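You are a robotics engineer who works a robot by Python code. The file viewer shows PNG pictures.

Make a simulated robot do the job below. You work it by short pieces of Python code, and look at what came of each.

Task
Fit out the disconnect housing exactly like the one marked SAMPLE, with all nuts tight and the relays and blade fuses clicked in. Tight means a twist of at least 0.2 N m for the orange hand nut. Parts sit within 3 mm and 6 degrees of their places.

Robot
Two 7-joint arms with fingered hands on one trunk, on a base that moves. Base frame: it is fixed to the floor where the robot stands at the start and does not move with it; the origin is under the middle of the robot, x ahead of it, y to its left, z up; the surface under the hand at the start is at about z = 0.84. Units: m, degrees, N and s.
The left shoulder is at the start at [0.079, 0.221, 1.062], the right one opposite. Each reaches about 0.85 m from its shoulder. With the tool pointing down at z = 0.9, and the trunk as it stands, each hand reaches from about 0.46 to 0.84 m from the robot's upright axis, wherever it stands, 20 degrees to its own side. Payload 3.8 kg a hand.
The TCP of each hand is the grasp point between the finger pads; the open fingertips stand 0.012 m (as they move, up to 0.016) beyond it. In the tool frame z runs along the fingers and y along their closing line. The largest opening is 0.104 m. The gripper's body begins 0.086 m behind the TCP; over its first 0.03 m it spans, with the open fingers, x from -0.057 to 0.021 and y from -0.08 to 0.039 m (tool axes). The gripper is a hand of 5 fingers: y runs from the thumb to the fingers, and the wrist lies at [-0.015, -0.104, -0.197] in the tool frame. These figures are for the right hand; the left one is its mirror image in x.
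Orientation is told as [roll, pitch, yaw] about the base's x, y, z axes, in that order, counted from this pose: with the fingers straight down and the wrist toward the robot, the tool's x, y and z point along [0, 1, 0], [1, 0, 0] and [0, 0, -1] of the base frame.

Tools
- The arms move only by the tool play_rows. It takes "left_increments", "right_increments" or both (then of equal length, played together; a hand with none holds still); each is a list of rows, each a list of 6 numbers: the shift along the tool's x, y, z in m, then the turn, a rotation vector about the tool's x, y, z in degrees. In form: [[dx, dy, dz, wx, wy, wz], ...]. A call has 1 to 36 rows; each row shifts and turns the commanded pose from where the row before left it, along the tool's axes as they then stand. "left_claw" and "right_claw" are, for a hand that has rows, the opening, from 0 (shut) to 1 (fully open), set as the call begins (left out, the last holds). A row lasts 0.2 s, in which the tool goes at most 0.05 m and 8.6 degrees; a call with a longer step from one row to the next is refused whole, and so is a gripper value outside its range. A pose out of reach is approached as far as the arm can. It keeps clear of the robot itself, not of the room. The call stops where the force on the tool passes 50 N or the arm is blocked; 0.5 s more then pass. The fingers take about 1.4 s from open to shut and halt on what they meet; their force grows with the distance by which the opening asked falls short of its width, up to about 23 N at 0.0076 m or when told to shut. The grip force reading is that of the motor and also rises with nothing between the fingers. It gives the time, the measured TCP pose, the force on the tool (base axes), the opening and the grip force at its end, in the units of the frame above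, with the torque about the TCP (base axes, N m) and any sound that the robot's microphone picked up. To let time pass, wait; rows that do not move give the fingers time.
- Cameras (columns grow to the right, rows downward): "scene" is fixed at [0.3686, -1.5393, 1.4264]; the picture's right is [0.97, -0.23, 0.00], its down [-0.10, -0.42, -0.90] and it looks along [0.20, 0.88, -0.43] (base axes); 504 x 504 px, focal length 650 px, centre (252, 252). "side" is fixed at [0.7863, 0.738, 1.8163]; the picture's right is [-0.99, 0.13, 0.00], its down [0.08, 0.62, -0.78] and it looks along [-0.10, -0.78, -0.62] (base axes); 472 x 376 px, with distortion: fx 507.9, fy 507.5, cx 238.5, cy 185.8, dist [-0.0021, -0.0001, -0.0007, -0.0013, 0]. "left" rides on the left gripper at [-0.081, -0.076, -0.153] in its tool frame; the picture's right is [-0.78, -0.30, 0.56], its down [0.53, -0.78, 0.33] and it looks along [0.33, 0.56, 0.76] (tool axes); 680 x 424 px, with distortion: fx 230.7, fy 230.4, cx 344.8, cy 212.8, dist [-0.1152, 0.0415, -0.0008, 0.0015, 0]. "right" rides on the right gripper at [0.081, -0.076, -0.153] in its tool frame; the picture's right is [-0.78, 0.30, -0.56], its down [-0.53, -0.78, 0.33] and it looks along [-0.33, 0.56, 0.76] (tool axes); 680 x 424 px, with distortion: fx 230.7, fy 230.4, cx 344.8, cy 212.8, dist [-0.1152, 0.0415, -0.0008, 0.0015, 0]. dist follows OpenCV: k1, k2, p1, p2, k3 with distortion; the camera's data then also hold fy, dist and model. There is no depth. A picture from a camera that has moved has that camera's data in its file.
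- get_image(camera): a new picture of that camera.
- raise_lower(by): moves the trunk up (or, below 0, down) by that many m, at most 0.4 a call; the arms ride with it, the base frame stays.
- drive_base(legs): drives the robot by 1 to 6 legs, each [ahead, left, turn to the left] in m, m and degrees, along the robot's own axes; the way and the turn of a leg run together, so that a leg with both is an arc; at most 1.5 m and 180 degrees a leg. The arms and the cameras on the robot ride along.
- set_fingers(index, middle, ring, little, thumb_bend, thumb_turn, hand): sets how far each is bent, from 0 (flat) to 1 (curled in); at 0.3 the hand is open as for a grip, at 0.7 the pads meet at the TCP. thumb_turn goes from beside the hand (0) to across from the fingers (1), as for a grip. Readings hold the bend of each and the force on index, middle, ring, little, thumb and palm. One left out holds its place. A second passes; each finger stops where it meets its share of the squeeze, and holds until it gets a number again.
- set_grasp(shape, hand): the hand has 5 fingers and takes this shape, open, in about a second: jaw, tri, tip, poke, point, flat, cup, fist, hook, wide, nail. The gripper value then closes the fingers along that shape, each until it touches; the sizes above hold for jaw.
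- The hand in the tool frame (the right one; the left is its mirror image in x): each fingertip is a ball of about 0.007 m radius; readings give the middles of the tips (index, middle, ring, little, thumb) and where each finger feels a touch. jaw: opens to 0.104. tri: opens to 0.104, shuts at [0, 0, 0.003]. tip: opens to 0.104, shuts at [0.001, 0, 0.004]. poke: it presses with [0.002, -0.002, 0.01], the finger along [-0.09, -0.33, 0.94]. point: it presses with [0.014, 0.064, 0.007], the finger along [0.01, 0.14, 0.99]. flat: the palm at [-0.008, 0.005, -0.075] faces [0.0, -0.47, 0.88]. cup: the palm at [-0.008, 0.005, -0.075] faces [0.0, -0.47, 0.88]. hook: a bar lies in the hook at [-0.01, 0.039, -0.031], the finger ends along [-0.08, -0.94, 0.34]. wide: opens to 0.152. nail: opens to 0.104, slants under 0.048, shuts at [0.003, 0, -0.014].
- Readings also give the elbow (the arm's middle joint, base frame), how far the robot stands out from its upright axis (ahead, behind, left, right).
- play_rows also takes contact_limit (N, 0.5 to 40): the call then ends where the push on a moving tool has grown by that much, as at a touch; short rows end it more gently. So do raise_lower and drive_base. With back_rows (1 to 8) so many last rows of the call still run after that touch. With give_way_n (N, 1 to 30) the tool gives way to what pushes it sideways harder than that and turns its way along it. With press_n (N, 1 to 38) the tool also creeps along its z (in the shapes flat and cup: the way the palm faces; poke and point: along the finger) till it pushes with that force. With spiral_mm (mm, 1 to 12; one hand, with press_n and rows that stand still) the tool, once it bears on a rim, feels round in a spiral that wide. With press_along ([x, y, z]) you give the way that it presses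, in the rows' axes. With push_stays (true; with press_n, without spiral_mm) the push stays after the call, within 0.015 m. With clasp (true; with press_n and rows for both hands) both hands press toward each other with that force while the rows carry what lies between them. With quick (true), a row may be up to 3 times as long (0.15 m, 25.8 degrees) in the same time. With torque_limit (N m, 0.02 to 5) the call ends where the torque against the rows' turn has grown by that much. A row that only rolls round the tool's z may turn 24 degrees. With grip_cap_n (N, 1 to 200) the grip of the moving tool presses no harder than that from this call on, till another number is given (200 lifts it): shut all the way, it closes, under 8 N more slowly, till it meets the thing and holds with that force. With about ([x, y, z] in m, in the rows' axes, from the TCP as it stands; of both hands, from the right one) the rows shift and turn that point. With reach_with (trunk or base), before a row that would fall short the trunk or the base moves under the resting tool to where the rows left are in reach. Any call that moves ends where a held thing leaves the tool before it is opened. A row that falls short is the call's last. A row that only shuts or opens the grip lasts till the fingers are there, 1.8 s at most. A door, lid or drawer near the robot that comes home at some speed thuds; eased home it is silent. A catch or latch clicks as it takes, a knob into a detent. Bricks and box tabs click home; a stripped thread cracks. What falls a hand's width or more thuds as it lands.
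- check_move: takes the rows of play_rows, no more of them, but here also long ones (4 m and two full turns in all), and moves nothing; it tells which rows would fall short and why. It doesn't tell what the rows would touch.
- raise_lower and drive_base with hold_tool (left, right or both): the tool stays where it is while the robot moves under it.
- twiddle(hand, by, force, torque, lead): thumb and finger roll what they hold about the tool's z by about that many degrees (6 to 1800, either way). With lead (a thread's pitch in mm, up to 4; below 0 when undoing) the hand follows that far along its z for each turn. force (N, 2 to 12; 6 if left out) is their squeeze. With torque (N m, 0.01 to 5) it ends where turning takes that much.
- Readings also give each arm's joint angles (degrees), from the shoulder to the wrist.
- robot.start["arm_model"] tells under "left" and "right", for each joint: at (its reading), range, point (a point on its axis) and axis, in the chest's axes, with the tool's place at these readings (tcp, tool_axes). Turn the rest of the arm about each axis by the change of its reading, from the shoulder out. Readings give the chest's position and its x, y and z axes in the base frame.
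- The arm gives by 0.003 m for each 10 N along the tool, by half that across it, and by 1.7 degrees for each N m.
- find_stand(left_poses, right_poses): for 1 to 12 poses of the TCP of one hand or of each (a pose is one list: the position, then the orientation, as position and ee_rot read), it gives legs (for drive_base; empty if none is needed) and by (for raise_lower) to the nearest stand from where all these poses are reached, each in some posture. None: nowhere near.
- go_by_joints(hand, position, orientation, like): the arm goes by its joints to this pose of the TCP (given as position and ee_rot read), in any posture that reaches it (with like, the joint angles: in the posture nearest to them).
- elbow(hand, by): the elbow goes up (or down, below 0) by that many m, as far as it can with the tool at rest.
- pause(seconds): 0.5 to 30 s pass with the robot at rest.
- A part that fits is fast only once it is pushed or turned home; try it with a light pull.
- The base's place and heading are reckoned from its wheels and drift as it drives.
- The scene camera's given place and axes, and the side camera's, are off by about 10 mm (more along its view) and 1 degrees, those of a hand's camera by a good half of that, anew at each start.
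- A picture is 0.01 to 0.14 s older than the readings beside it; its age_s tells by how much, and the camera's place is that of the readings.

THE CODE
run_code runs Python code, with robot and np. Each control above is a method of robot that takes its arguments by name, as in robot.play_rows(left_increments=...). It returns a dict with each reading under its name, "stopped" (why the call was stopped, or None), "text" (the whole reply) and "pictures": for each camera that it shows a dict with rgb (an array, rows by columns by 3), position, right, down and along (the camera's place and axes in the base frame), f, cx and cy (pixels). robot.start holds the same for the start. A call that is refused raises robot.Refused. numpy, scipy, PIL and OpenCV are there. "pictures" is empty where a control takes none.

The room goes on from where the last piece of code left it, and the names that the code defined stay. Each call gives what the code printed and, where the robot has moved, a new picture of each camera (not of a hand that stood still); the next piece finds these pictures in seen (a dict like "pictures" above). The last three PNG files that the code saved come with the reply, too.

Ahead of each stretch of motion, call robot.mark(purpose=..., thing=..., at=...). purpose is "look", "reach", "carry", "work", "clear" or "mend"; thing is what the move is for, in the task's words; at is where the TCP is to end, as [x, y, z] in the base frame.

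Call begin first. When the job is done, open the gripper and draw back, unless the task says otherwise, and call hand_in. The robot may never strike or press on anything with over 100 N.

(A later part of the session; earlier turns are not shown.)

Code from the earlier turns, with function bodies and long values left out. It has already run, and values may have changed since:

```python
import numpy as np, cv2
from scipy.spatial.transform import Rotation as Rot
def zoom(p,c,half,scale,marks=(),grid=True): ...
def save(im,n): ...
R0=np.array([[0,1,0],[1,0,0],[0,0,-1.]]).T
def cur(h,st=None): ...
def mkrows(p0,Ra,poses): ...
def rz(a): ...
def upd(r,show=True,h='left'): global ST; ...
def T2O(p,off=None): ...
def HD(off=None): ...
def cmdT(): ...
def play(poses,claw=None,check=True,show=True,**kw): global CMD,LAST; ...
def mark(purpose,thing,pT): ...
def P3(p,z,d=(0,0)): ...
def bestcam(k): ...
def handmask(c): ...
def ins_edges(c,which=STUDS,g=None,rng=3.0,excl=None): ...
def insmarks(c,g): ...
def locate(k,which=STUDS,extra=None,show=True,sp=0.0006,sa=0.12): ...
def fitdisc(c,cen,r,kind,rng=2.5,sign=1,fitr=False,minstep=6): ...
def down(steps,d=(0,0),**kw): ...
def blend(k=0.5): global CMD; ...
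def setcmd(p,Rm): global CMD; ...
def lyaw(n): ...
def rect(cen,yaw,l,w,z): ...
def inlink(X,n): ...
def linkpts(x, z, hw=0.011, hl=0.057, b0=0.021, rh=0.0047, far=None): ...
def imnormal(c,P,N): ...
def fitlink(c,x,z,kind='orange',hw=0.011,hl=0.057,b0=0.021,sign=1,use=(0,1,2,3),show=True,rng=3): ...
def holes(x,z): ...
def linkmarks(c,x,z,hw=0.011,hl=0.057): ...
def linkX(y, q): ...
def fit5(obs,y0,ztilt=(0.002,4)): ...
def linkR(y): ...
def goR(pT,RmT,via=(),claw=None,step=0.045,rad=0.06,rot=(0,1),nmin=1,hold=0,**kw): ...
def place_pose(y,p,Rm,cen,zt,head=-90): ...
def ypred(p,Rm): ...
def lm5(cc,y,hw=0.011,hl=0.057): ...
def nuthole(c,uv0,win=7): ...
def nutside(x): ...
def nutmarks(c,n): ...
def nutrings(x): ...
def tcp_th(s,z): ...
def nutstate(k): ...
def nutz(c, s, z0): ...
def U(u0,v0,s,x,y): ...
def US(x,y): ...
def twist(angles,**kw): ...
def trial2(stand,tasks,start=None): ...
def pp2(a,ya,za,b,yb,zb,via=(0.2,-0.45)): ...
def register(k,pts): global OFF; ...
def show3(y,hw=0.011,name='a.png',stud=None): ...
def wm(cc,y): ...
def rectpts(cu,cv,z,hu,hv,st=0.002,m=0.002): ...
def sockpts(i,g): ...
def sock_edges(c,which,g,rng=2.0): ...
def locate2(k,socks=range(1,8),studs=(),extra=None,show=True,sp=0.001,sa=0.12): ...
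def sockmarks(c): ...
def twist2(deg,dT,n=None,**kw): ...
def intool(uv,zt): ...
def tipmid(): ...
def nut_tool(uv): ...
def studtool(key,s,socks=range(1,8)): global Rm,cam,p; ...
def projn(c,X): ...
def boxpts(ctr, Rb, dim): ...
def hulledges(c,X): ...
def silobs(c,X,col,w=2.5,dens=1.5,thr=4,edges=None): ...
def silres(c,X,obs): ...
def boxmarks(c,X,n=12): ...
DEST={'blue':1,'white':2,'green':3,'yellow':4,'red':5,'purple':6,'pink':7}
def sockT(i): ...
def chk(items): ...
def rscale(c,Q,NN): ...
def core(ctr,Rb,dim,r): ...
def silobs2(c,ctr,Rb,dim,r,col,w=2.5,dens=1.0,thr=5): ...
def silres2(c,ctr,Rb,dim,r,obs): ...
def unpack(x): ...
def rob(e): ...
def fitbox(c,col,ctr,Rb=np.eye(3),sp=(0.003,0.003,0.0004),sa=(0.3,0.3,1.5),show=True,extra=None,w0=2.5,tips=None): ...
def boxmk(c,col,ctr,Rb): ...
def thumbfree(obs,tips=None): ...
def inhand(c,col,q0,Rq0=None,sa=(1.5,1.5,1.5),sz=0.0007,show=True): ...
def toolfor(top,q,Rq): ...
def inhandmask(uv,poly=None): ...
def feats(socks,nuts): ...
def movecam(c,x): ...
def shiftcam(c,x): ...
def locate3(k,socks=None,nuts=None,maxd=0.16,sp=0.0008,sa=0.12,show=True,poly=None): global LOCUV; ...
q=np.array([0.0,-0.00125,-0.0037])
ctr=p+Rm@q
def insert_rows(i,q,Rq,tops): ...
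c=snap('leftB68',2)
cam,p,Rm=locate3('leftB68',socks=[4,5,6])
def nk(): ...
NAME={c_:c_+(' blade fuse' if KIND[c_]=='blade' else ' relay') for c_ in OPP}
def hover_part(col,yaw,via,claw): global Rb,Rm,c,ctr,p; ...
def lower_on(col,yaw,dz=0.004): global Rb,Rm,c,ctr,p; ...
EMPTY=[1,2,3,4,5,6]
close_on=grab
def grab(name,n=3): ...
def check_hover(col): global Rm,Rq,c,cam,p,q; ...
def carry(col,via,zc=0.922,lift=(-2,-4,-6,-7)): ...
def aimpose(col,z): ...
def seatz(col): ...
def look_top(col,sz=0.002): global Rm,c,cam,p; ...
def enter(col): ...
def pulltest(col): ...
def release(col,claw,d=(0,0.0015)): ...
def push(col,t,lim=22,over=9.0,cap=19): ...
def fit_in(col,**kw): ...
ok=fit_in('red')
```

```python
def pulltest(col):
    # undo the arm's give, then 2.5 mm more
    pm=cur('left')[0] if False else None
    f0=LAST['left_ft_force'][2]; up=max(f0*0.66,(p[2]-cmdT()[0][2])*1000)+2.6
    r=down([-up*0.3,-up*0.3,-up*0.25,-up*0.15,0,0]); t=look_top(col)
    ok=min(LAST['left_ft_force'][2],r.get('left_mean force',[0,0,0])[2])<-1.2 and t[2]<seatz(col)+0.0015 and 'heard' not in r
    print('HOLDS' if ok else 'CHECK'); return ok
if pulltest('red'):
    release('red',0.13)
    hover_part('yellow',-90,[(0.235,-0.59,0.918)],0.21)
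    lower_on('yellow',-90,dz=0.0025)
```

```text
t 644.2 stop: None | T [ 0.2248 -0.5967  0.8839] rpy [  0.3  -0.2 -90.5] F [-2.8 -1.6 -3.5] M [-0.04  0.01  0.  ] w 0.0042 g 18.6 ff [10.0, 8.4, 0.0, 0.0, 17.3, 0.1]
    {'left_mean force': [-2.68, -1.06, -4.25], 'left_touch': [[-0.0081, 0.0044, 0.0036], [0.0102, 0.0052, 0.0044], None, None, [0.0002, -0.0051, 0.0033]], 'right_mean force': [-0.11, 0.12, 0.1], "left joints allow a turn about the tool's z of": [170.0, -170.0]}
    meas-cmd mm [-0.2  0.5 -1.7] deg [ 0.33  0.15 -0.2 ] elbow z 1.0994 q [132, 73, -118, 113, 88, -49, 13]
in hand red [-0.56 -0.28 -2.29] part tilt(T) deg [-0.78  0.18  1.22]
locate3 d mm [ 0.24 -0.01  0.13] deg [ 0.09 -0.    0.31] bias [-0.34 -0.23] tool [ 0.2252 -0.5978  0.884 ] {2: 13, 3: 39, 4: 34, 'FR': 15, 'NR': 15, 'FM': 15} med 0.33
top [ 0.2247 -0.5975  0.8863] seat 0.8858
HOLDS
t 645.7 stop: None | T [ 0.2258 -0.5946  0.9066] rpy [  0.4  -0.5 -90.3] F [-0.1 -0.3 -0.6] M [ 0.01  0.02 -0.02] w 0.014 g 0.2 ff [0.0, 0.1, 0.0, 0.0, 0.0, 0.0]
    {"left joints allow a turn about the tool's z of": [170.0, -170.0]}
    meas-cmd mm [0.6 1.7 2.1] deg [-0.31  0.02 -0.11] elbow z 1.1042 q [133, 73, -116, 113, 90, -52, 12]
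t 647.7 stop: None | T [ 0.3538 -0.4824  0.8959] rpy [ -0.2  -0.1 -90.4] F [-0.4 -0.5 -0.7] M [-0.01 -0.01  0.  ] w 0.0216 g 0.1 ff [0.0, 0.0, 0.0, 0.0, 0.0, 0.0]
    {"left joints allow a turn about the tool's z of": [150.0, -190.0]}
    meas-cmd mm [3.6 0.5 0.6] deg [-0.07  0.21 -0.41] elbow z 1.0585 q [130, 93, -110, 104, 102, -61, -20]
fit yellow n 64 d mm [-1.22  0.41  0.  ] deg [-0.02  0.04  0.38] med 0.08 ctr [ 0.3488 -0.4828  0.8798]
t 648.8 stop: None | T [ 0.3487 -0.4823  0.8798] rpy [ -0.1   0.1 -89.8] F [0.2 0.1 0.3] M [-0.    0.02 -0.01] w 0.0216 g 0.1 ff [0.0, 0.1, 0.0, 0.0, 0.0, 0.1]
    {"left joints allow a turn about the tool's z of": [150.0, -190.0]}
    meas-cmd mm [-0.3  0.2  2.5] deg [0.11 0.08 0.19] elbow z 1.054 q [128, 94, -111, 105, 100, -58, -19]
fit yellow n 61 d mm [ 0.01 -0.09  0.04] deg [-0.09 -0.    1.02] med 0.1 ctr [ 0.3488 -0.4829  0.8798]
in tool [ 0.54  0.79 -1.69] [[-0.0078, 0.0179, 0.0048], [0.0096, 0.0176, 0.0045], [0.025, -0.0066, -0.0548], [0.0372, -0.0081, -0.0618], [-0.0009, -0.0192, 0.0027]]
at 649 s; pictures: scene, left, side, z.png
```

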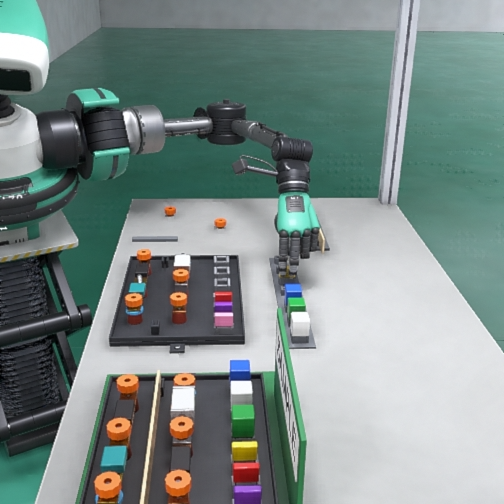

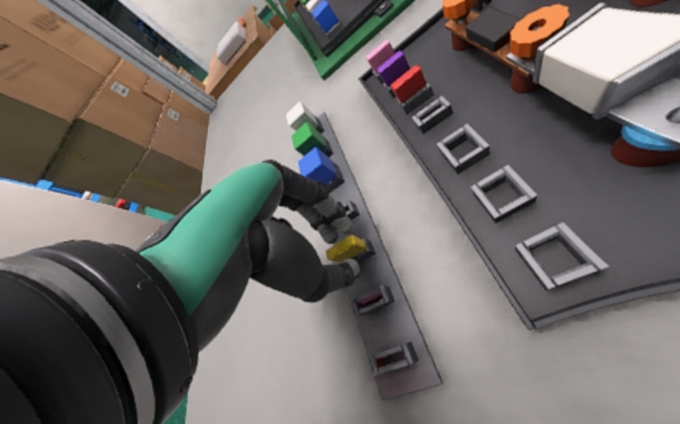

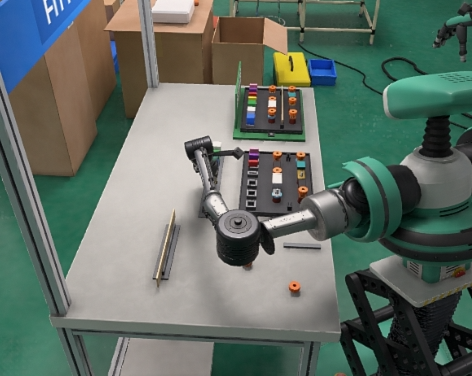

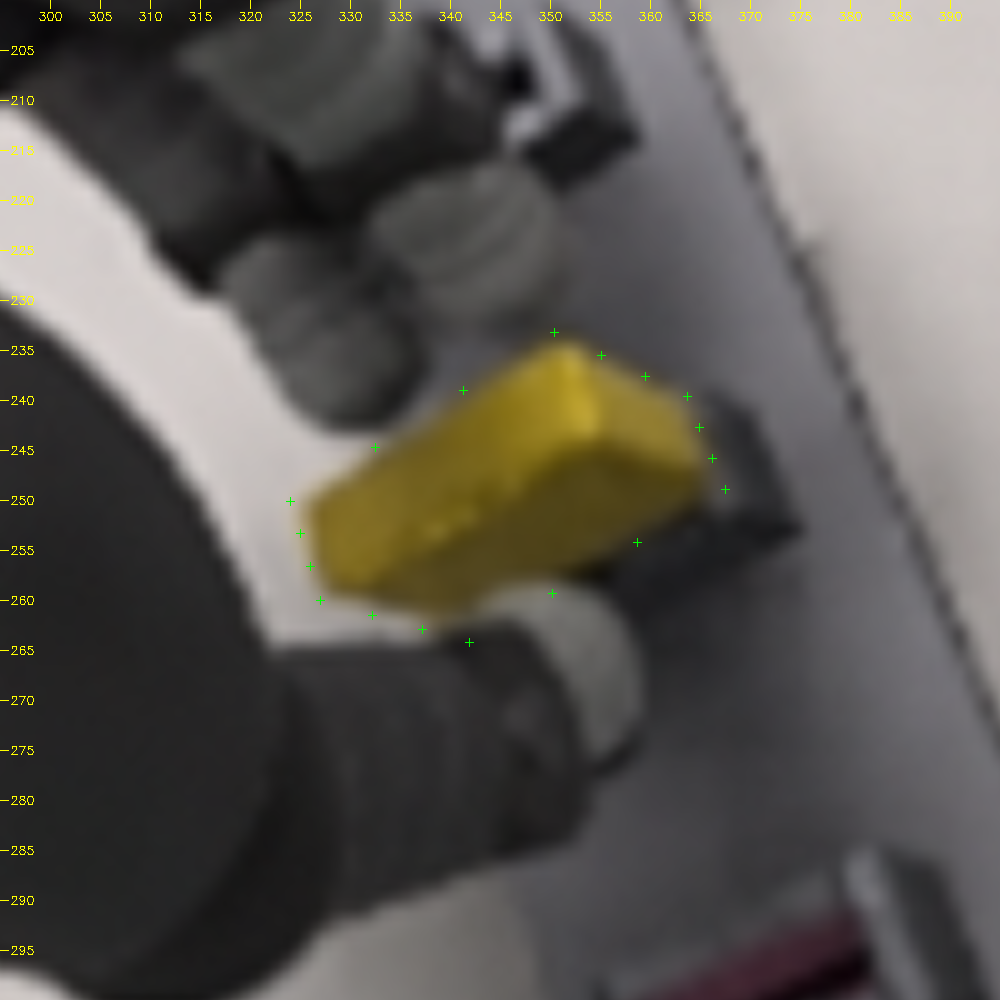

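```python
close_on('yellow',0.0025); Rq=(rz(-90)@R0).T@np.eye(3)
carry('yellow',[(0.333,-0.492,0.912)],zc=0.912)
```

```text
t 650.1 stop: None | T [ 0.3494 -0.4826  0.878 ] rpy [ -0.1   0.1 -89.8] F [ 0.7 -0.4 -0.3] M [-0.02 -0.    0.  ] w 0.0059 g 11.7 ff [4.9, 5.3, 0.0, 0.0, 9.7, 0.1]
    {'left_mean force': [0.26, -0.22, 0.05], 'left_touch': [[-0.0093, 0.0043, 0.0039], [0.0085, 0.0046, 0.0041], None, None, [-0.0006, -0.0065, 0.0032]], 'right_mean force': [0.02, 0.42, 0.18], "left joints allow a turn about the tool's z of": [150.0, -190.0]}
    meas-cmd mm [0.4 0.9 0.7] deg [ 0.06 -0.08  0.02] elbow z 1.0591 q [128, 94, -111, 105, 101, -58, -18]
t 651.3 stop: None | T [ 0.3479 -0.483   0.8974] rpy [  0.    0.  -89.8] F [-0.7 -0.1  0.1] M [ 0.05  0.01 -0.02] w 0.0055 g 12.6 ff [5.1, 5.7, 0.0, 0.0, 10.9, 0.0]
    {'left_touch': [[-0.008, 0.0043, 0.0039], [0.0096, 0.005, 0.004], None, None, [0.0002, -0.0064, 0.0027]], "left joints allow a turn about the tool's z of": [150.0, -190.0]}
    meas-cmd mm [-1.1  0.5  1.1] deg [-0.05 -0.16  0.02] elbow z 1.0549 q [129, 93, -109, 105, 101, -61, -18]
t 653.4 stop: None | T [ 0.223  -0.5645  0.8977] rpy [  0.3  -0.3 -90.3] F [ 0.2 -0.3  0.2] M [ 0.02 -0.04 -0.01] w 0.0055 g 11.9 ff [5.2, 5.8, 0.0, 0.0, 11.0, 0.1]
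    {'left_touch': [[-0.0074, 0.0052, 0.0039], [0.0088, 0.0038, 0.0042], None, None, [-0.0003, -0.0057, 0.003]], "left joints allow a turn about the tool's z of": [180.0, -160.0]}
    meas-cmd mm [-2.4 -0.7 -0. ] deg [-0.34 -0.25 -0.31] elbow z 1.084 q [124, 81, -105, 118, 87, -56, 12]
in hand yellow [ 0.7  -1.56 -2.1 ] part tilt(T) deg [-1.53  0.07  0.6 ]
locate3 d mm [-0.46  0.32  1.43] deg [ 0.1  -0.01  0.1 ] bias [-0.39  0.06] tool [ 0.2232 -0.5639  0.8983] {2: 40, 3: 40, 4: 13, 'FR': 15, 'FM': 15} med 0.39
foot [ 0.2238 -0.5632  0.8669] err mm [-1.3676 -0.2125] [[-0.0084, 0.0096, 0.0034], [0.009, 0.0085, 0.0039], [0.0256, -0.0049, -0.0649], [0.0375, -0.0057, -0.0703], [0.0, -0.0114, 0.0038]]
at 653 s; pictures: scene, left, side, z.png
```

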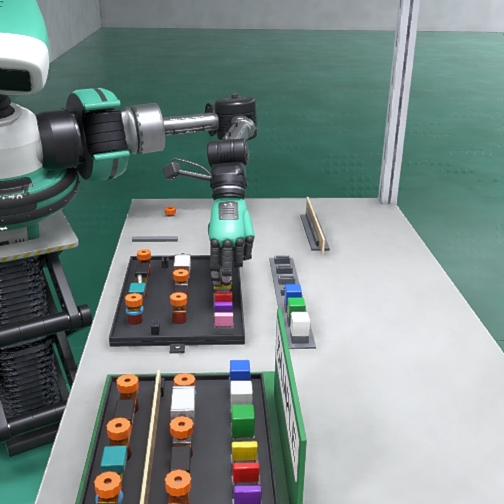

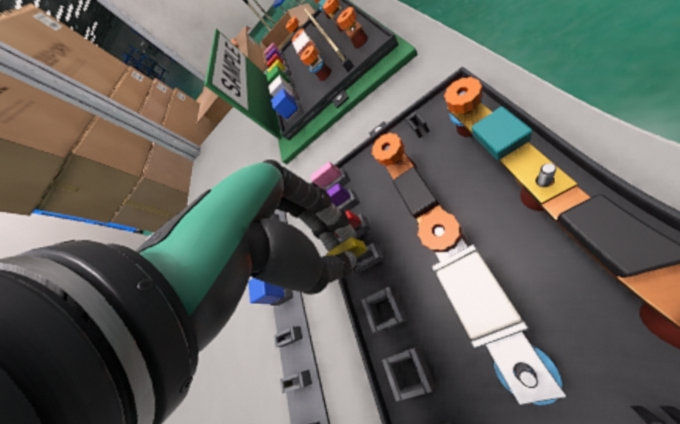

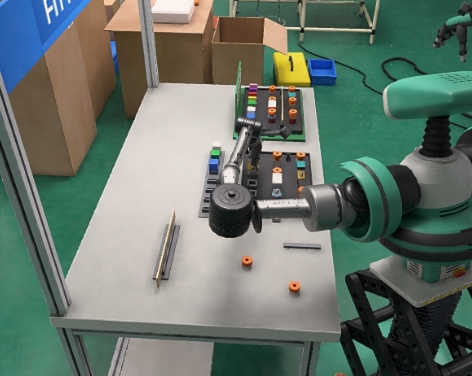

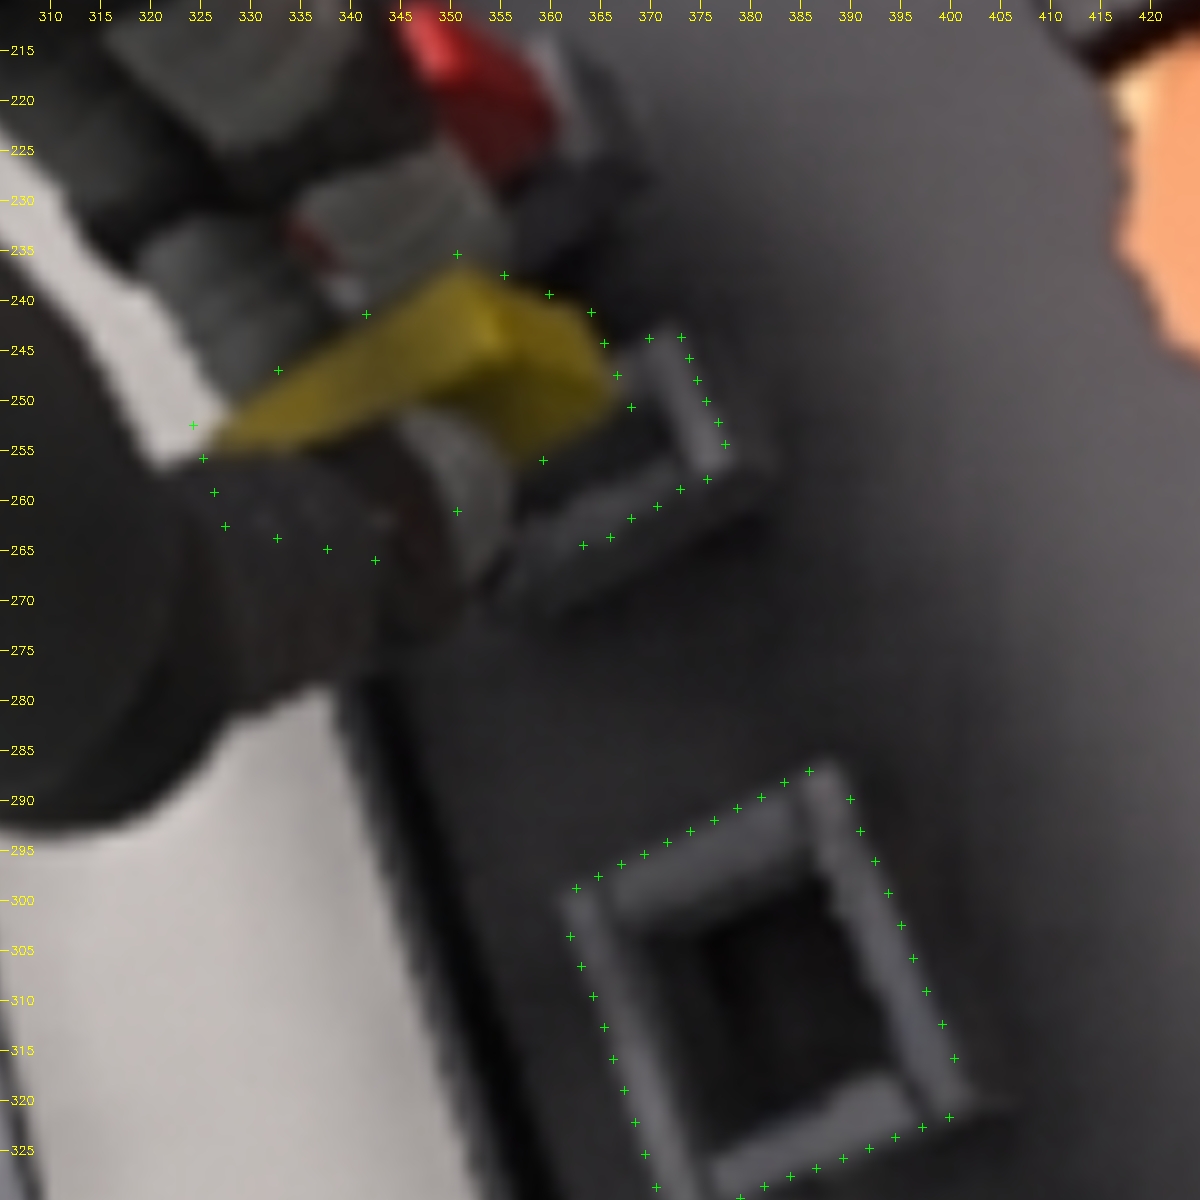

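```python
Rb=Rm@Rq; Rq=Rm.T@Rot.from_rotvec(Rot.from_matrix(Rb).as_rotvec()*0.6).as_matrix()
ok=fit_in('yellow'); print(ok)
if ok: ok=pulltest('yellow')
```

```text
t 655.7 stop: stopped in row 7 (left hand): the force on the tool changed by as much as was asked; the commanded pose now lies on the row's line, as far along as the tool got | T [ 0.2246 -0.5634  0.8924] rpy [  0.4   0.6 -90.3] F [-0.6  0.6  0.9] M [ 0.01 -0.01 -0.01] w 0.0061 g 12.6 ff [5.5, 6.1, 0.1, 0.0, 11.5, 0.1]
    {'left_touch': [[-0.008, 0.0036, 0.0039], [0.0089, 0.0035, 0.0037], None, None, [0.0001, -0.0061, 0.0033]], "left joints allow a turn about the tool's z of": [170.0, -160.0], 'stopped in row 7 (left hand)': "the force on the tool changed by as much as was asked; the commanded pose now lies on the row's line, as far along as the tool got"}
    meas-cmd mm [0.6 0.9 3.5] deg [-0.07  0.    0.32] elbow z 1.0826 q [125, 80, -108, 118, 87, -55, 12]
in hand yellow [ 0.79 -1.3  -2.1 ] part tilt(T) deg [0.46 0.52 0.69]
locate3 d mm [-0.54 -0.02  0.82] deg [0.06 0.   0.11] bias [-0.46  0.26] tool [ 0.2243 -0.5644  0.8921] {2: 39, 3: 40, 'FR': 15, 'FM': 15} med 0.48
top [ 0.2251 -0.5632  0.8942] seat 0.8858
t 658.7 stop: None | T [ 0.2231 -0.5634  0.8834] rpy [  0.4   0.1 -90.4] F [-3.4  0.7 14.1] M [-0.08 -0.02  0.04] w 0.0062 g 19.5 ff [9.9, 14.7, 0.1, 0.0, 20.6, 0.0]
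    {'left_touch': [[-0.0085, 0.0042, 0.0035], [0.011, 0.0033, 0.0028], None, None, [0.0012, -0.0058, 0.0017]], "left joints allow a turn about the tool's z of": [180.0, -160.0], 'heard': 'snap'}
    meas-cmd mm [-1.2 -0.3  7.9] deg [-0.49  0.08 -0.1 ] elbow z 1.0824 q [124, 80, -109, 118, 86, -53, 12]
in hand yellow [ 1.6  -1.65 -3.1 ] part tilt(T) deg [-1.12  0.71  1.13]
locate3 d mm [-0.16  0.16  0.41] deg [ 0.07 -0.03  0.12] bias [-0.47  0.36] tool [ 0.2233 -0.5642  0.8827] {2: 40, 3: 39, 'FR': 15, 'FM': 11} med 0.46
top [ 0.2249 -0.5626  0.8858] seat 0.8858
True
t 660.0 stop: None | T [ 0.2235 -0.5636  0.8842] rpy [  0.3   0.8 -90.4] F [-3.8 -1.6 -4.2] M [-0.05  0.05  0.01] w 0.0048 g 18.8 ff [9.3, 8.8, 0.1, 0.1, 16.8, 0.1]
    {'left_mean force': [-3.86, -0.54, -3.46], 'left_touch': [[-0.009, 0.0042, 0.0039], [0.0112, 0.0042, 0.0033], None, None, [0.0018, -0.0062, 0.0031]], 'right_mean force': [-0.36, -0.55, 0.17], "left joints allow a turn about the tool's z of": [180.0, -160.0]}
    meas-cmd mm [-0.8 -0.5 -3.2] deg [ 0.21  0.07 -0.1 ] elbow z 1.0842 q [124, 80, -108, 118, 87, -54, 12]
in hand yellow [ 1.17 -1.43 -1.7 ] part tilt(T) deg [-0.68  0.62  0.86]
locate3 d mm [-0.37 -0.09  0.71] deg [ 0.09 -0.04  0.12] bias [-0.38  0.29] tool [ 0.2239 -0.5639  0.8847] {2: 40, 3: 39, 'FR': 15, 'FM': 12} med 0.48
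top [ 0.225  -0.5625  0.8864] seat 0.8858
HOLDS
at 660 s; pictures: scene, left, side
```

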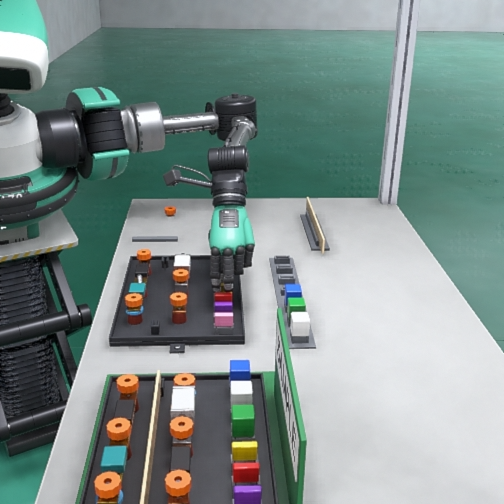

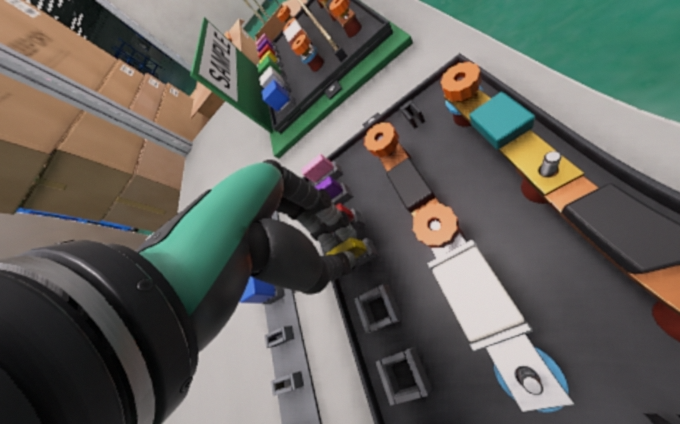

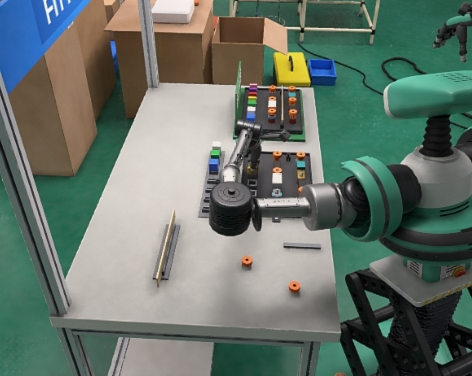

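```python
release('yellow',0.13)
hover_part('blue',0,[(0.235,-0.562,0.925)],0.37)
save(zoom(c,(350,250),60,10,marks=boxmk(c,'blue',ctr,Rb)),'z0.png')
```

```text
t 661.5 stop: None | T [ 0.2226 -0.5621  0.9076] rpy [  0.4   0.7 -90.3] F [ 0.3 -0.1 -0.4] M [-0.02  0.01 -0.02] w 0.0135 g 0.0 ff [0.0, 0.0, 0.0, 0.1, 0.0, 0.0]
    {"left joints allow a turn about the tool's z of": [170.0, -160.0]}
    meas-cmd mm [-1.3  0.3  2.4] deg [-0.21 -0.06 -0.07] elbow z 1.086 q [125, 80, -106, 118, 89, -57, 11]
t 664.9 stop: None | T [ 0.3505 -0.583   0.9035] rpy [-0.3  0.2 -0.1] F [-0.2 -0.5 -0.5] M [-0.02 -0.05  0.02] w 0.0384 g 0.0 ff [0.0, 0.1, 0.0, 0.0, 0.0, 0.0]
    {"left joints allow a turn about the tool's z of": [170.0, -90.0]}
    meas-cmd mm [0.8 0.  0.6] deg [-0.26  0.25 -0.11] elbow z 1.1149 q [122, 58, -108, 96, 63, -92, 98]
fit blue n 103 d mm [-0.52 -1.4   0.44] deg [-0.23  0.09 -1.  ] med 0.11 ctr [ 0.3495 -0.5846  0.8878]
at 665 s; pictures: scene, left, side, z0.png
```

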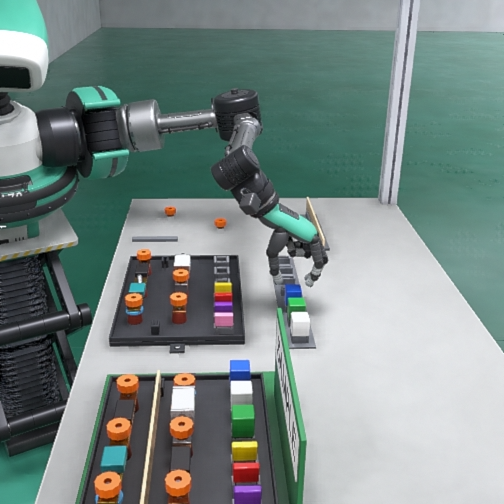

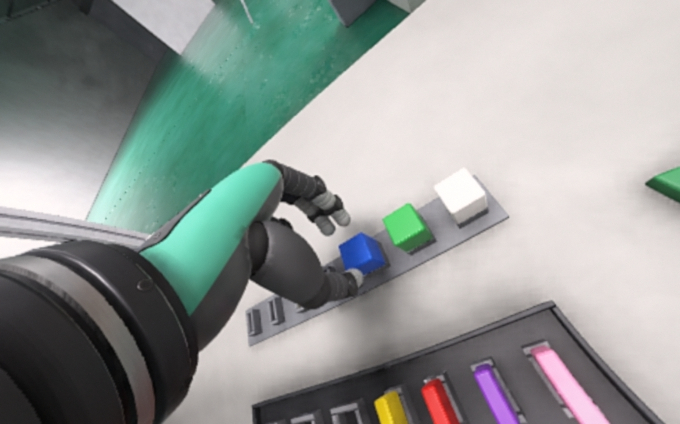

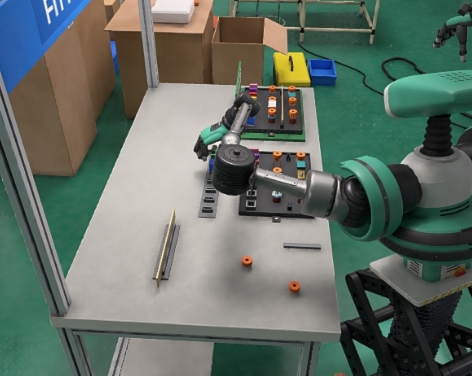

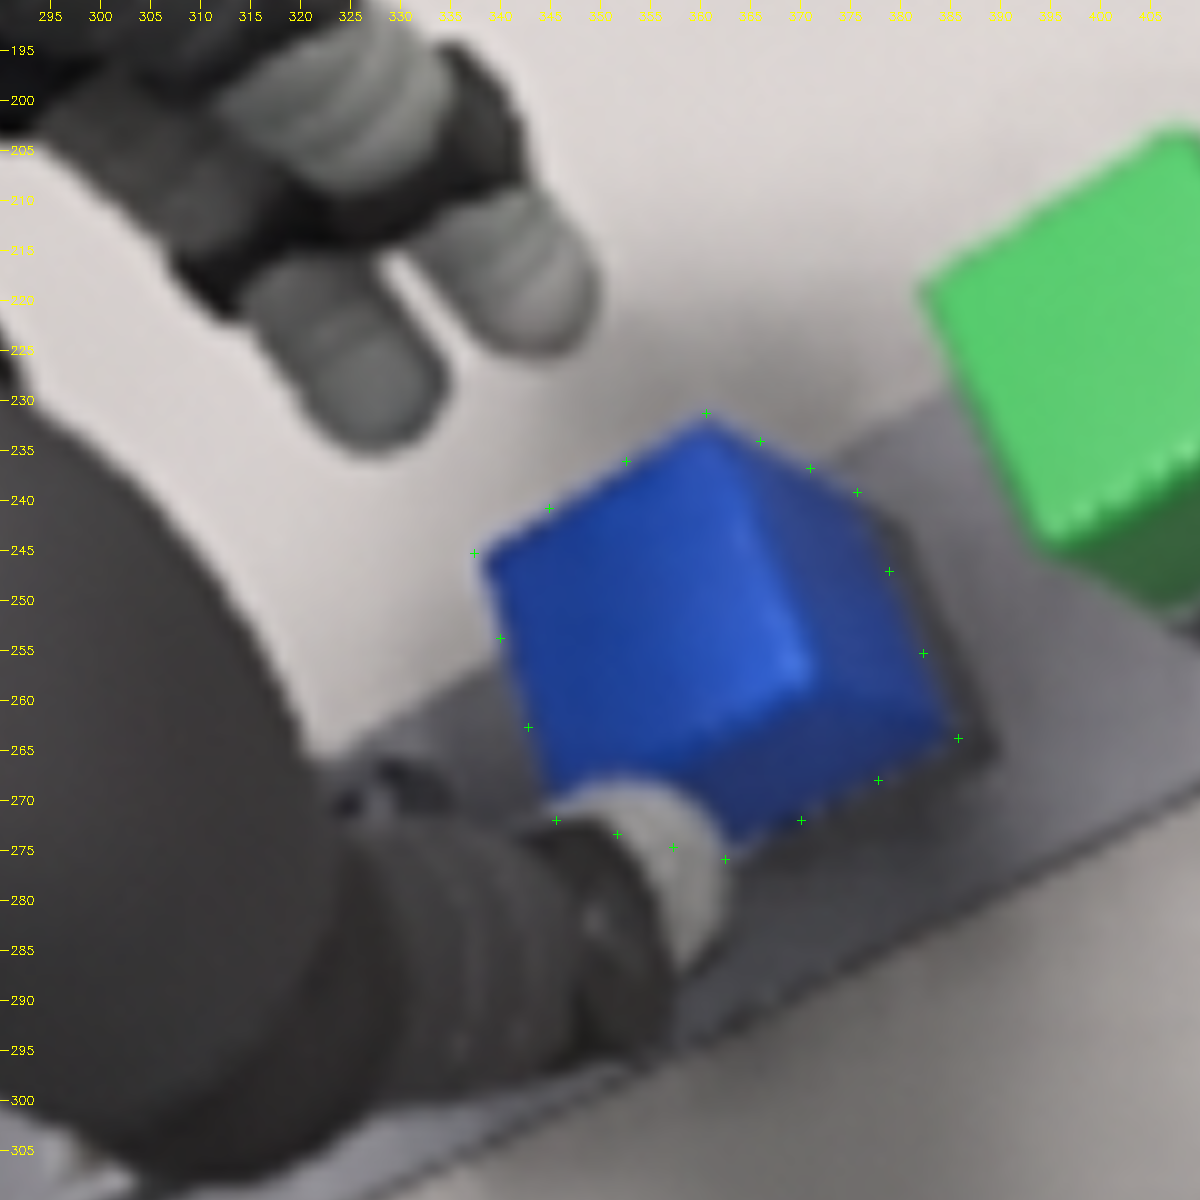

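```python
HANDPOLY=np.array([(0,235),(140,240),(235,155),(290,155),(335,180),(356,212),(368,230),(378,258),(364,270),(361,284),(345,297),(318,310),(250,305),(200,365),(170,424),(0,424)],np.float32)
lower_on('blue',0,dz=0.006)
qq=Rm.T@(ctr-p)
if np.abs(qq[:2]).max()<0.003:
    Rb0=Rb.copy(); close_on('blue',0.006); Rq=(rz(0)@R0).T@np.eye(3)
    carry('blue',[(0.342,-0.57,0.912)],zc=0.912,lift=(-2,-4,-6,-8))
```

```text
t 666.3 stop: None | T [ 0.3503 -0.5839  0.8811] rpy [-0.  -0.2 -0.1] F [ 0.7 -0.9 -0.3] M [-0.01 -0.03  0.01] w 0.0384 g 0.1 ff [0.1, 0.1, 0.1, 0.0, 0.0, 0.0]
    {"left joints allow a turn about the tool's z of": [180.0, -90.0]}
    meas-cmd mm [ 1.1  0.5 -0.3] deg [-0.03 -0.2  -0.11] elbow z 1.1099 q [124, 58, -112, 96, 63, -90, 101]
fit blue n 110 d mm [ 0.48 -1.25  0.13] deg [-0.12  0.02 -1.02] med 0.11 ctr [ 0.35   -0.5859  0.8875]
in tool [-1.08 -0.56 -7.26] [[-0.0093, 0.026, 0.0041], [0.0089, 0.0254, 0.0032], [0.0249, -0.0063, -0.0552], [0.0358, -0.0077, -0.0613], [0.0, -0.0273, 0.0031]]
t 667.6 stop: None | T [ 0.3503 -0.5861  0.883 ] rpy [-0.  -0.2 -0.1] F [ 0.3 -0.6 -1. ] M [ 0.   -0.01 -0.02] w 0.0239 g 12.1 ff [6.0, 4.3, 0.0, 0.0, 10.2, 0.1]
    {'left_mean force': [0.11, -0.19, 0.07], 'left_touch': [[-0.0076, 0.0133, 0.0045], [0.0085, 0.0138, 0.0027], None, None, [0.0, -0.0141, 0.003]], 'right_mean force': [0.01, 0.04, 0.11], "left joints allow a turn about the tool's z of": [180.0, -90.0]}
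    meas-cmd mm [-0.3 -0.5  1.5] deg [ 0.02  0.   -0.12] elbow z 1.1091 q [124, 58, -112, 96, 63, -90, 101]
t 668.9 stop: None | T [ 0.35   -0.5858  0.9037] rpy [-0.  -0.2 -0.1] F [0.4 0.4 0. ] M [-0.01 -0.   -0.01] w 0.0234 g 12.1 ff [6.1, 5.0, 0.0, 0.0, 11.2, 0.1]
    {'left_touch': [[-0.0089, 0.0132, 0.0033], [0.0093, 0.0143, 0.0032], None, None, [0.0004, -0.0135, 0.0032]], "left joints allow a turn about the tool's z of": [170.0, -90.0]}
    meas-cmd mm [-0.6 -0.1  2.2] deg [ 0.02  0.   -0.12] elbow z 1.1162 q [125, 57, -110, 96, 64, -92, 99]
t 671.6 stop: None | T [ 0.2258 -0.4132  0.9041] rpy [-0.   0.2 -0. ] F [ 0.3 -0.7 -1. ] M [0.01 0.   0.01] w 0.0234 g 11.7 ff [6.7, 4.7, 0.0, 0.0, 11.5, 0.1]
    {'left_touch': [[-0.0097, 0.0126, 0.004], [0.0082, 0.0142, 0.0031], None, None, [-0.0008, -0.0135, 0.003]], "left joints allow a turn about the tool's z of": [0.0, -10.0]}
    meas-cmd mm [-0.2 -0.4  2.2] deg [ 0.03  0.2  -0.01] elbow z 1.0786 q [127, 87, -105, 144, 63, -110, 112]
in hand blue [-0.5  -1.07 -6.51] part tilt(T) deg [-0.29  1.2  -1.4 ]
locate3 d mm [-0.8  -1.07  0.36] deg [-0.02 -0.    0.09] bias [-0.5  -0.14] tool [ 0.2247 -0.4142  0.9038] {1: 5, 2: 40, 3: 40, 'FM': 14} med 0.32
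foot [ 0.2228 -0.4148  0.8691] err mm [-2.3975 -1.8033] [[-0.0093, 0.0182, 0.0038], [0.0076, 0.0183, 0.0036], [0.025, -0.0049, -0.0665], [0.0362, -0.0064, -0.0696], [0.0002, -0.0199, 0.003]]
at 672 s; pictures: scene, left, side, z.png
```

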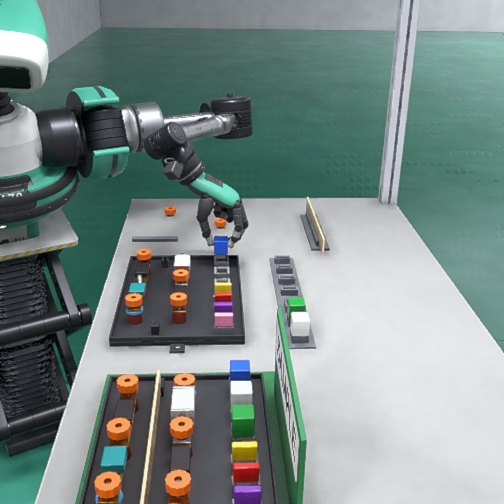

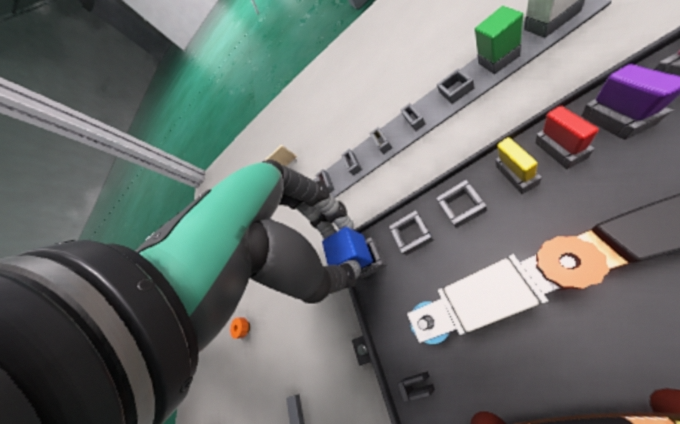

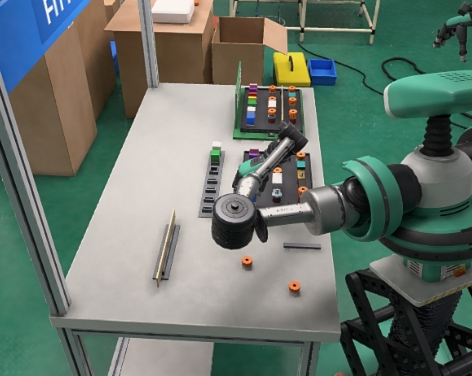

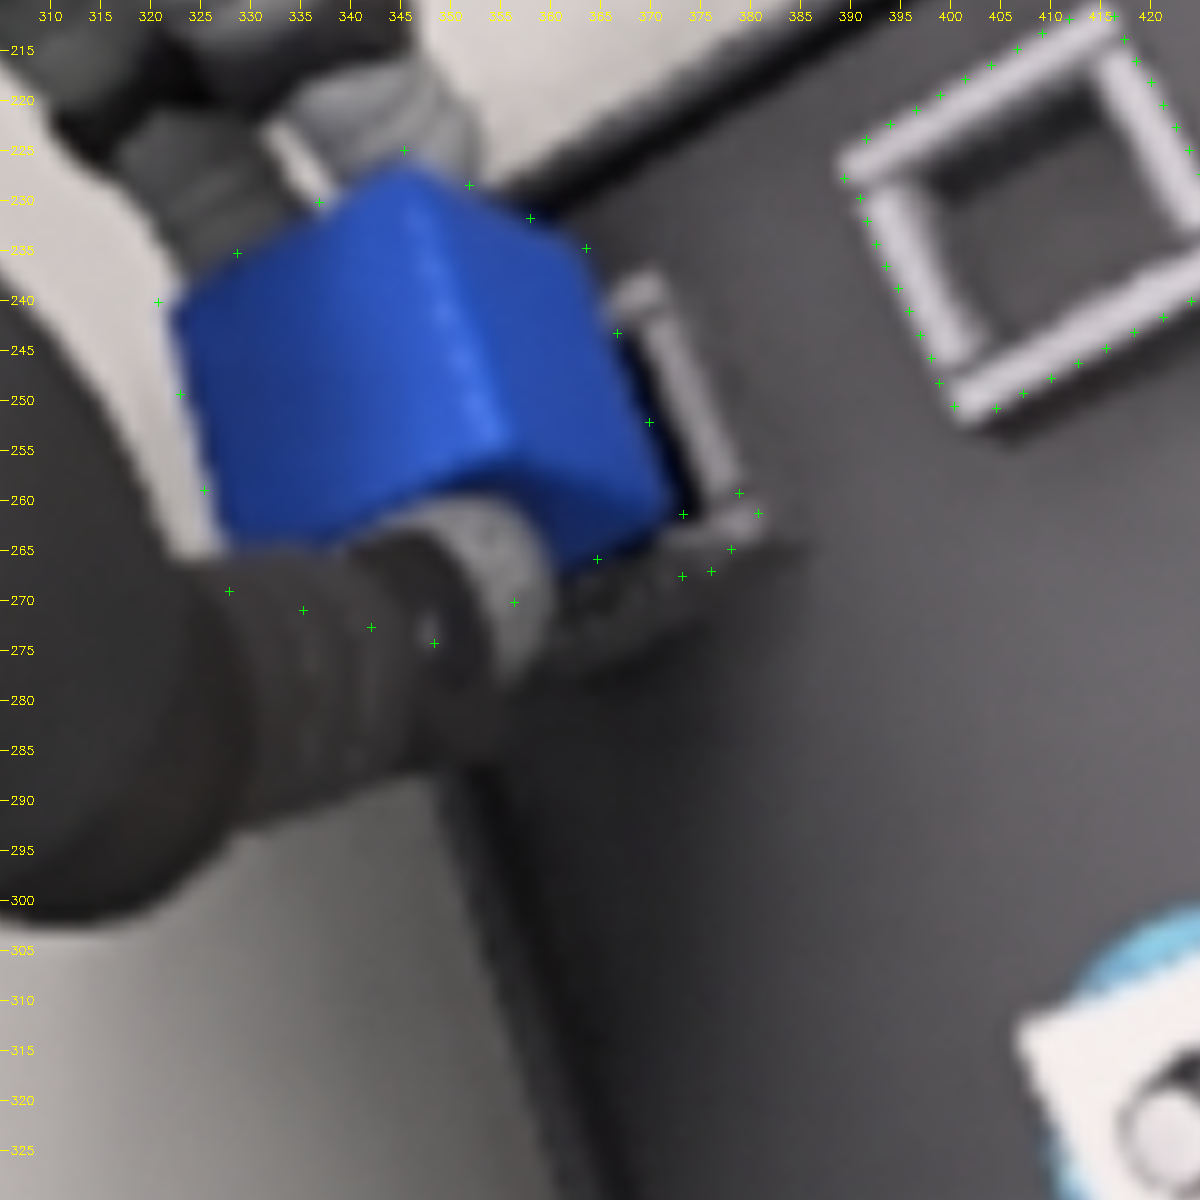

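```python
Rb=Rm@Rq; Rq=Rm.T@Rot.from_rotvec(Rot.from_matrix(Rb).as_rotvec()*0.6).as_matrix()
AIM=np.array([-0.0002,-0.0002])
def aimpose(col,z):
    pt,Rt=toolfor(P3(sockT(DEST[col])+AIM,z),q,Rq); return (T2O(pt),rz(HD())@Rt)
r=enter('blue'); t=look_top('blue')
```

```text
t 673.5 stop: None | T [ 0.2274 -0.4131  0.8933] rpy [ 0.  -0.6  0.8] F [-1.5  0.1  3.8] M [-0.02  0.06  0.  ] w 0.0235 g 11.6 ff [6.7, 4.6, 0.0, 0.0, 12.4, 0.0]
    {'left_touch': [[-0.0087, 0.0131, 0.0036], [0.0076, 0.0139, 0.0032], None, None, [-0.001, -0.0153, 0.003]], "left joints allow a turn about the tool's z of": [0.0, -60.0]}
    meas-cmd mm [ 1.3 -0.4  1.1] deg [-0.04 -0.1  -0.09] elbow z 1.075 q [125, 87, -106, 144, 61, -110, 114]
in hand blue [-0.36 -1.03 -6.34] part tilt(T) deg [-0.13  0.04 -0.27]
locate3 d mm [-0.79 -0.37  0.65] deg [0.   0.01 0.1 ] bias [-0.47 -0.15] tool [ 0.2263 -0.4135  0.8936] {2: 40, 3: 40, 'FM': 14} med 0.35
top [ 0.2252 -0.4139  0.9   ] seat 0.8935000000000001
at 673 s; pictures: scene, left, side
```

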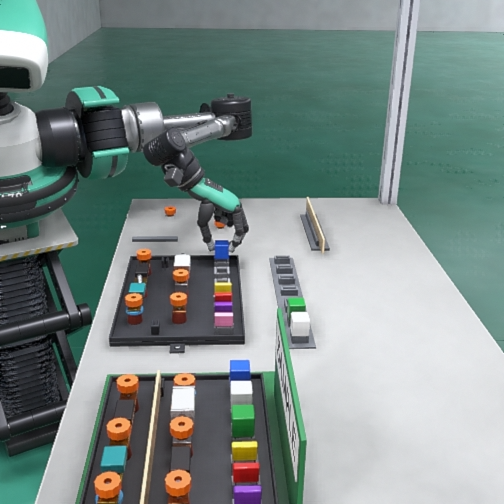

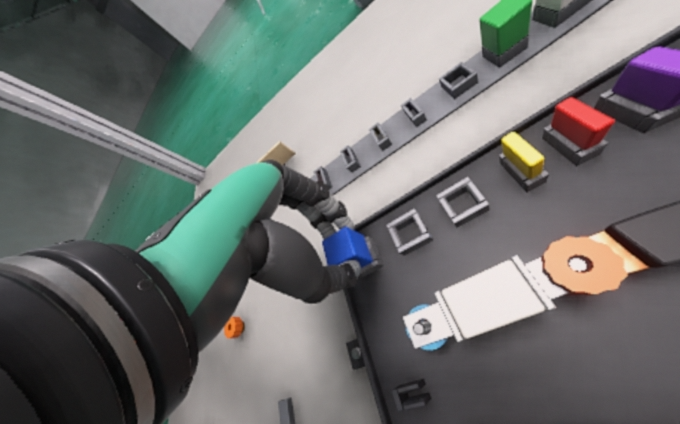

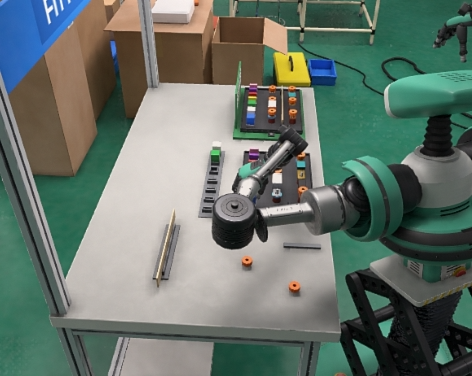

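```python
def push(col,t,lim=24,over=9.0,cap=20):
    d=sockT(DEST[col])+AIM-t[:2]; d=np.clip(d*0.6,-0.001,0.001)
    f0=LAST['left_ft_force'][2]
    tot=(t[2]-seatz(col))*1000+over-0.4*max(f0,0); n=int(np.ceil(tot/1.3))
    return down([0]+[tot/n]*n,d=d,claw=0,grip_cap_n=cap,contact_limit=lim-f0)
r=push('blue',t); t=look_top('blue')
```

```text
Traceback (most recent call last):
  File "code161", line 6, in <module>
    r=push('blue',t); t=look_top('blue')
  File "code161", line 5, in push
    return down([0]+[tot/n]*n,d=d,claw=0,grip_cap_n=cap,contact_limit=lim-f0)
  File "code26", line 6, in down
    return play(ps,**kw)
RuntimeError: left hand would fall short: row 5 (row 5: joint 4 at its end (1 is at the shoulder); short by 0.003 m and 0.0 degrees; the last pose is in reach with the trunk moved by 0.05 m; with reach_with the robot looks for a place from which the rows are in reach)
left fingertips at the last pose, as now bent (base frame): [[0.626, -0.368, 0.874], [0.629, -0.351, 0.875], [0.607, -0.331, 0.943], [0.608, -0.319, 0.947], [0.589, -0.355, 0.874]]
at 673 s; pictures: scene, side
```

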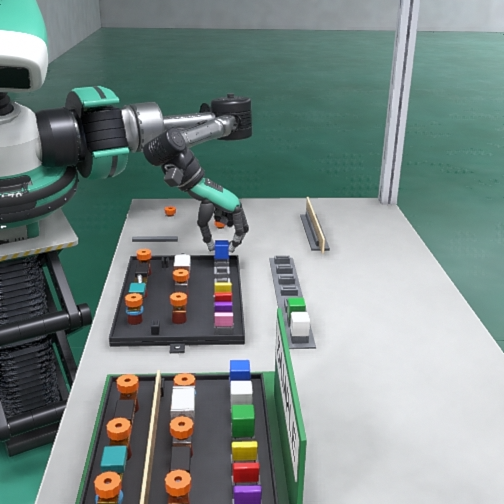

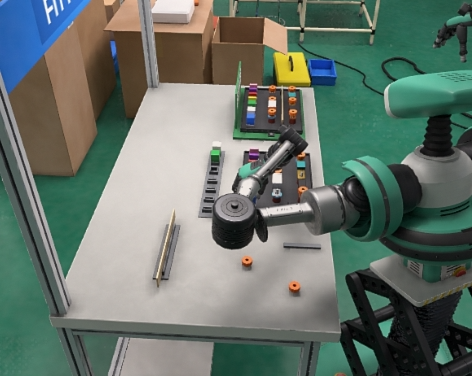

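```python
r=upd(robot.raise_lower(by=0.05,hold_tool='left',contact_limit=10))
print(LAST['chest position'],LAST['trunk travel left (down, up)'])
t=look_top('blue')
```

```text
t 673.9 stop: None | T [ 0.2273 -0.4133  0.8933] rpy [-0.  -0.7  0.9] F [-0.8 -0.2  2.6] M [-0.02  0.04  0.05] w 0.0235 g 12.1 ff [6.7, 4.6, 0.0, 0.0, 12.3, 0.0]
    {'left_touch': [[-0.0092, 0.0126, 0.0047], [0.0076, 0.0139, 0.0033], None, None, [-0.0007, -0.0156, 0.003]], 'left hand out of reach, approached as far as the arm can': 'row 1'}
[0.1763, -0.135, 1.0756] [-0.152, 0.305]
in hand blue [-0.48 -1.04 -6.49] part tilt(T) deg [ 0.24 -0.08 -0.61]
locate3 d mm [-1.01 -0.44  0.57] deg [0.   0.01 0.1 ] bias [-0.49 -0.13] tool [ 0.226  -0.4138  0.8936] {2: 40, 3: 40, 'FM': 15} med 0.4
top [ 0.2249 -0.4143  0.9001] seat 0.8935000000000001
at 674 s; pictures: scene, side
```

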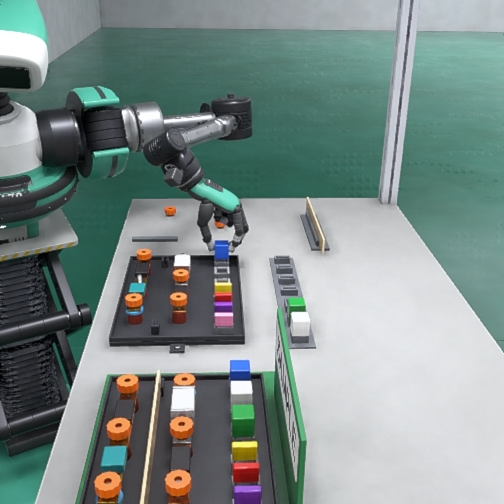

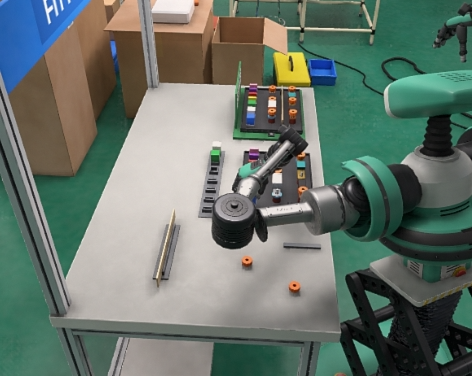

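```python
setcmd(p,Rm)
def pushrows(tot,d,lean,n):
    p0,_=cmdT(); ax=np.cross([0,0,1],[0.56,-0.82,0]); ps=[]
    for i in range(n+1):
        f=i/n; Rl=Rot.from_rotvec(rz(HD())@ax*np.radians(lean*min(1,0.3+f*1.5))).as_matrix()
        ps.append((T2O(p0+[d[0],d[1],-tot*f]),Rl@CMD[1]))
    return ps
for lean in (0,0.5,1,1.5,2):
    ps=pushrows(0.0145,(0,0.0003),lean,11)
    print(lean,robot.check_move(left_increments=mkrows(CMD[0],CMD[1],ps))['text'].split('\n')[0][:200])
```

```text
0 every row is in reach
0.5 every row is in reach
1 every row is in reach
1.5 every row is in reach
2 every row is in reach
at 674 s; pictures: scene, side
```

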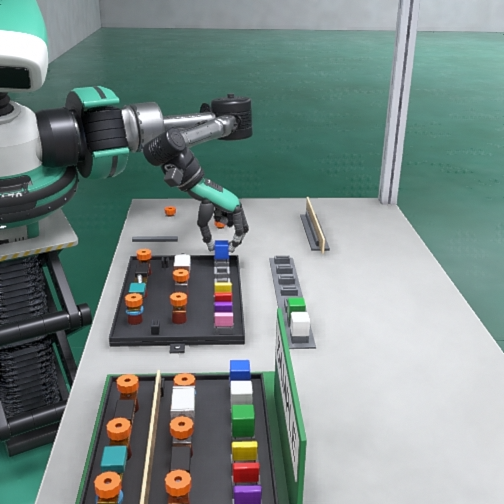

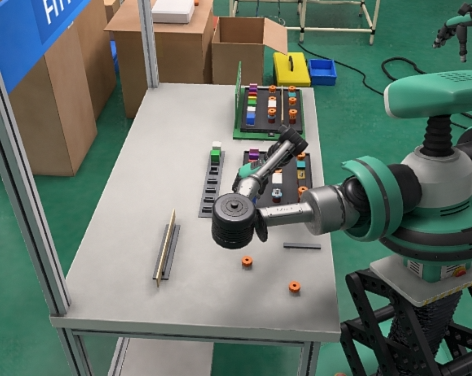

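```python
r=play(pushrows(0.0145,(0,0.0003),0.6,11),claw=0,grip_cap_n=20,contact_limit=21); t=look_top('blue')
```

```text
t 676.7 stop: None | T [ 0.2271 -0.4137  0.8865] rpy [ 0.3 -0.8  0.9] F [-0.  -2.3 17.8] M [-0.01  0.02 -0.02] w 0.0224 g 19.9 ff [11.5, 10.1, 0.0, 0.0, 21.8, 0.0]
    {'left_touch': [[-0.0091, 0.0127, 0.0031], [0.009, 0.0141, 0.0042], None, None, [0.0001, -0.0153, 0.003]], "left joints allow a turn about the tool's z of": [0.0, -60.0], 'heard': 'snap'}
    meas-cmd mm [ 1.1 -0.2  7.4] deg [-0.31 -0.43 -0.08] elbow z 1.0754 q [124, 86, -106, 144, 60, -109, 114]
in hand blue [ 0.29 -0.81 -7.42] part tilt(T) deg [ 0.27 -0.27 -0.3 ]
locate3 d mm [-0.83 -0.1   0.47] deg [-0.01 -0.    0.05] bias [-0.19 -0.24] tool [ 0.2261 -0.4142  0.887 ] {2: 31, 3: 31, 'FM': 12} med 0.12
top [ 0.2252 -0.414   0.8944] seat 0.8935000000000001
at 677 s; pictures: scene, left, side
```

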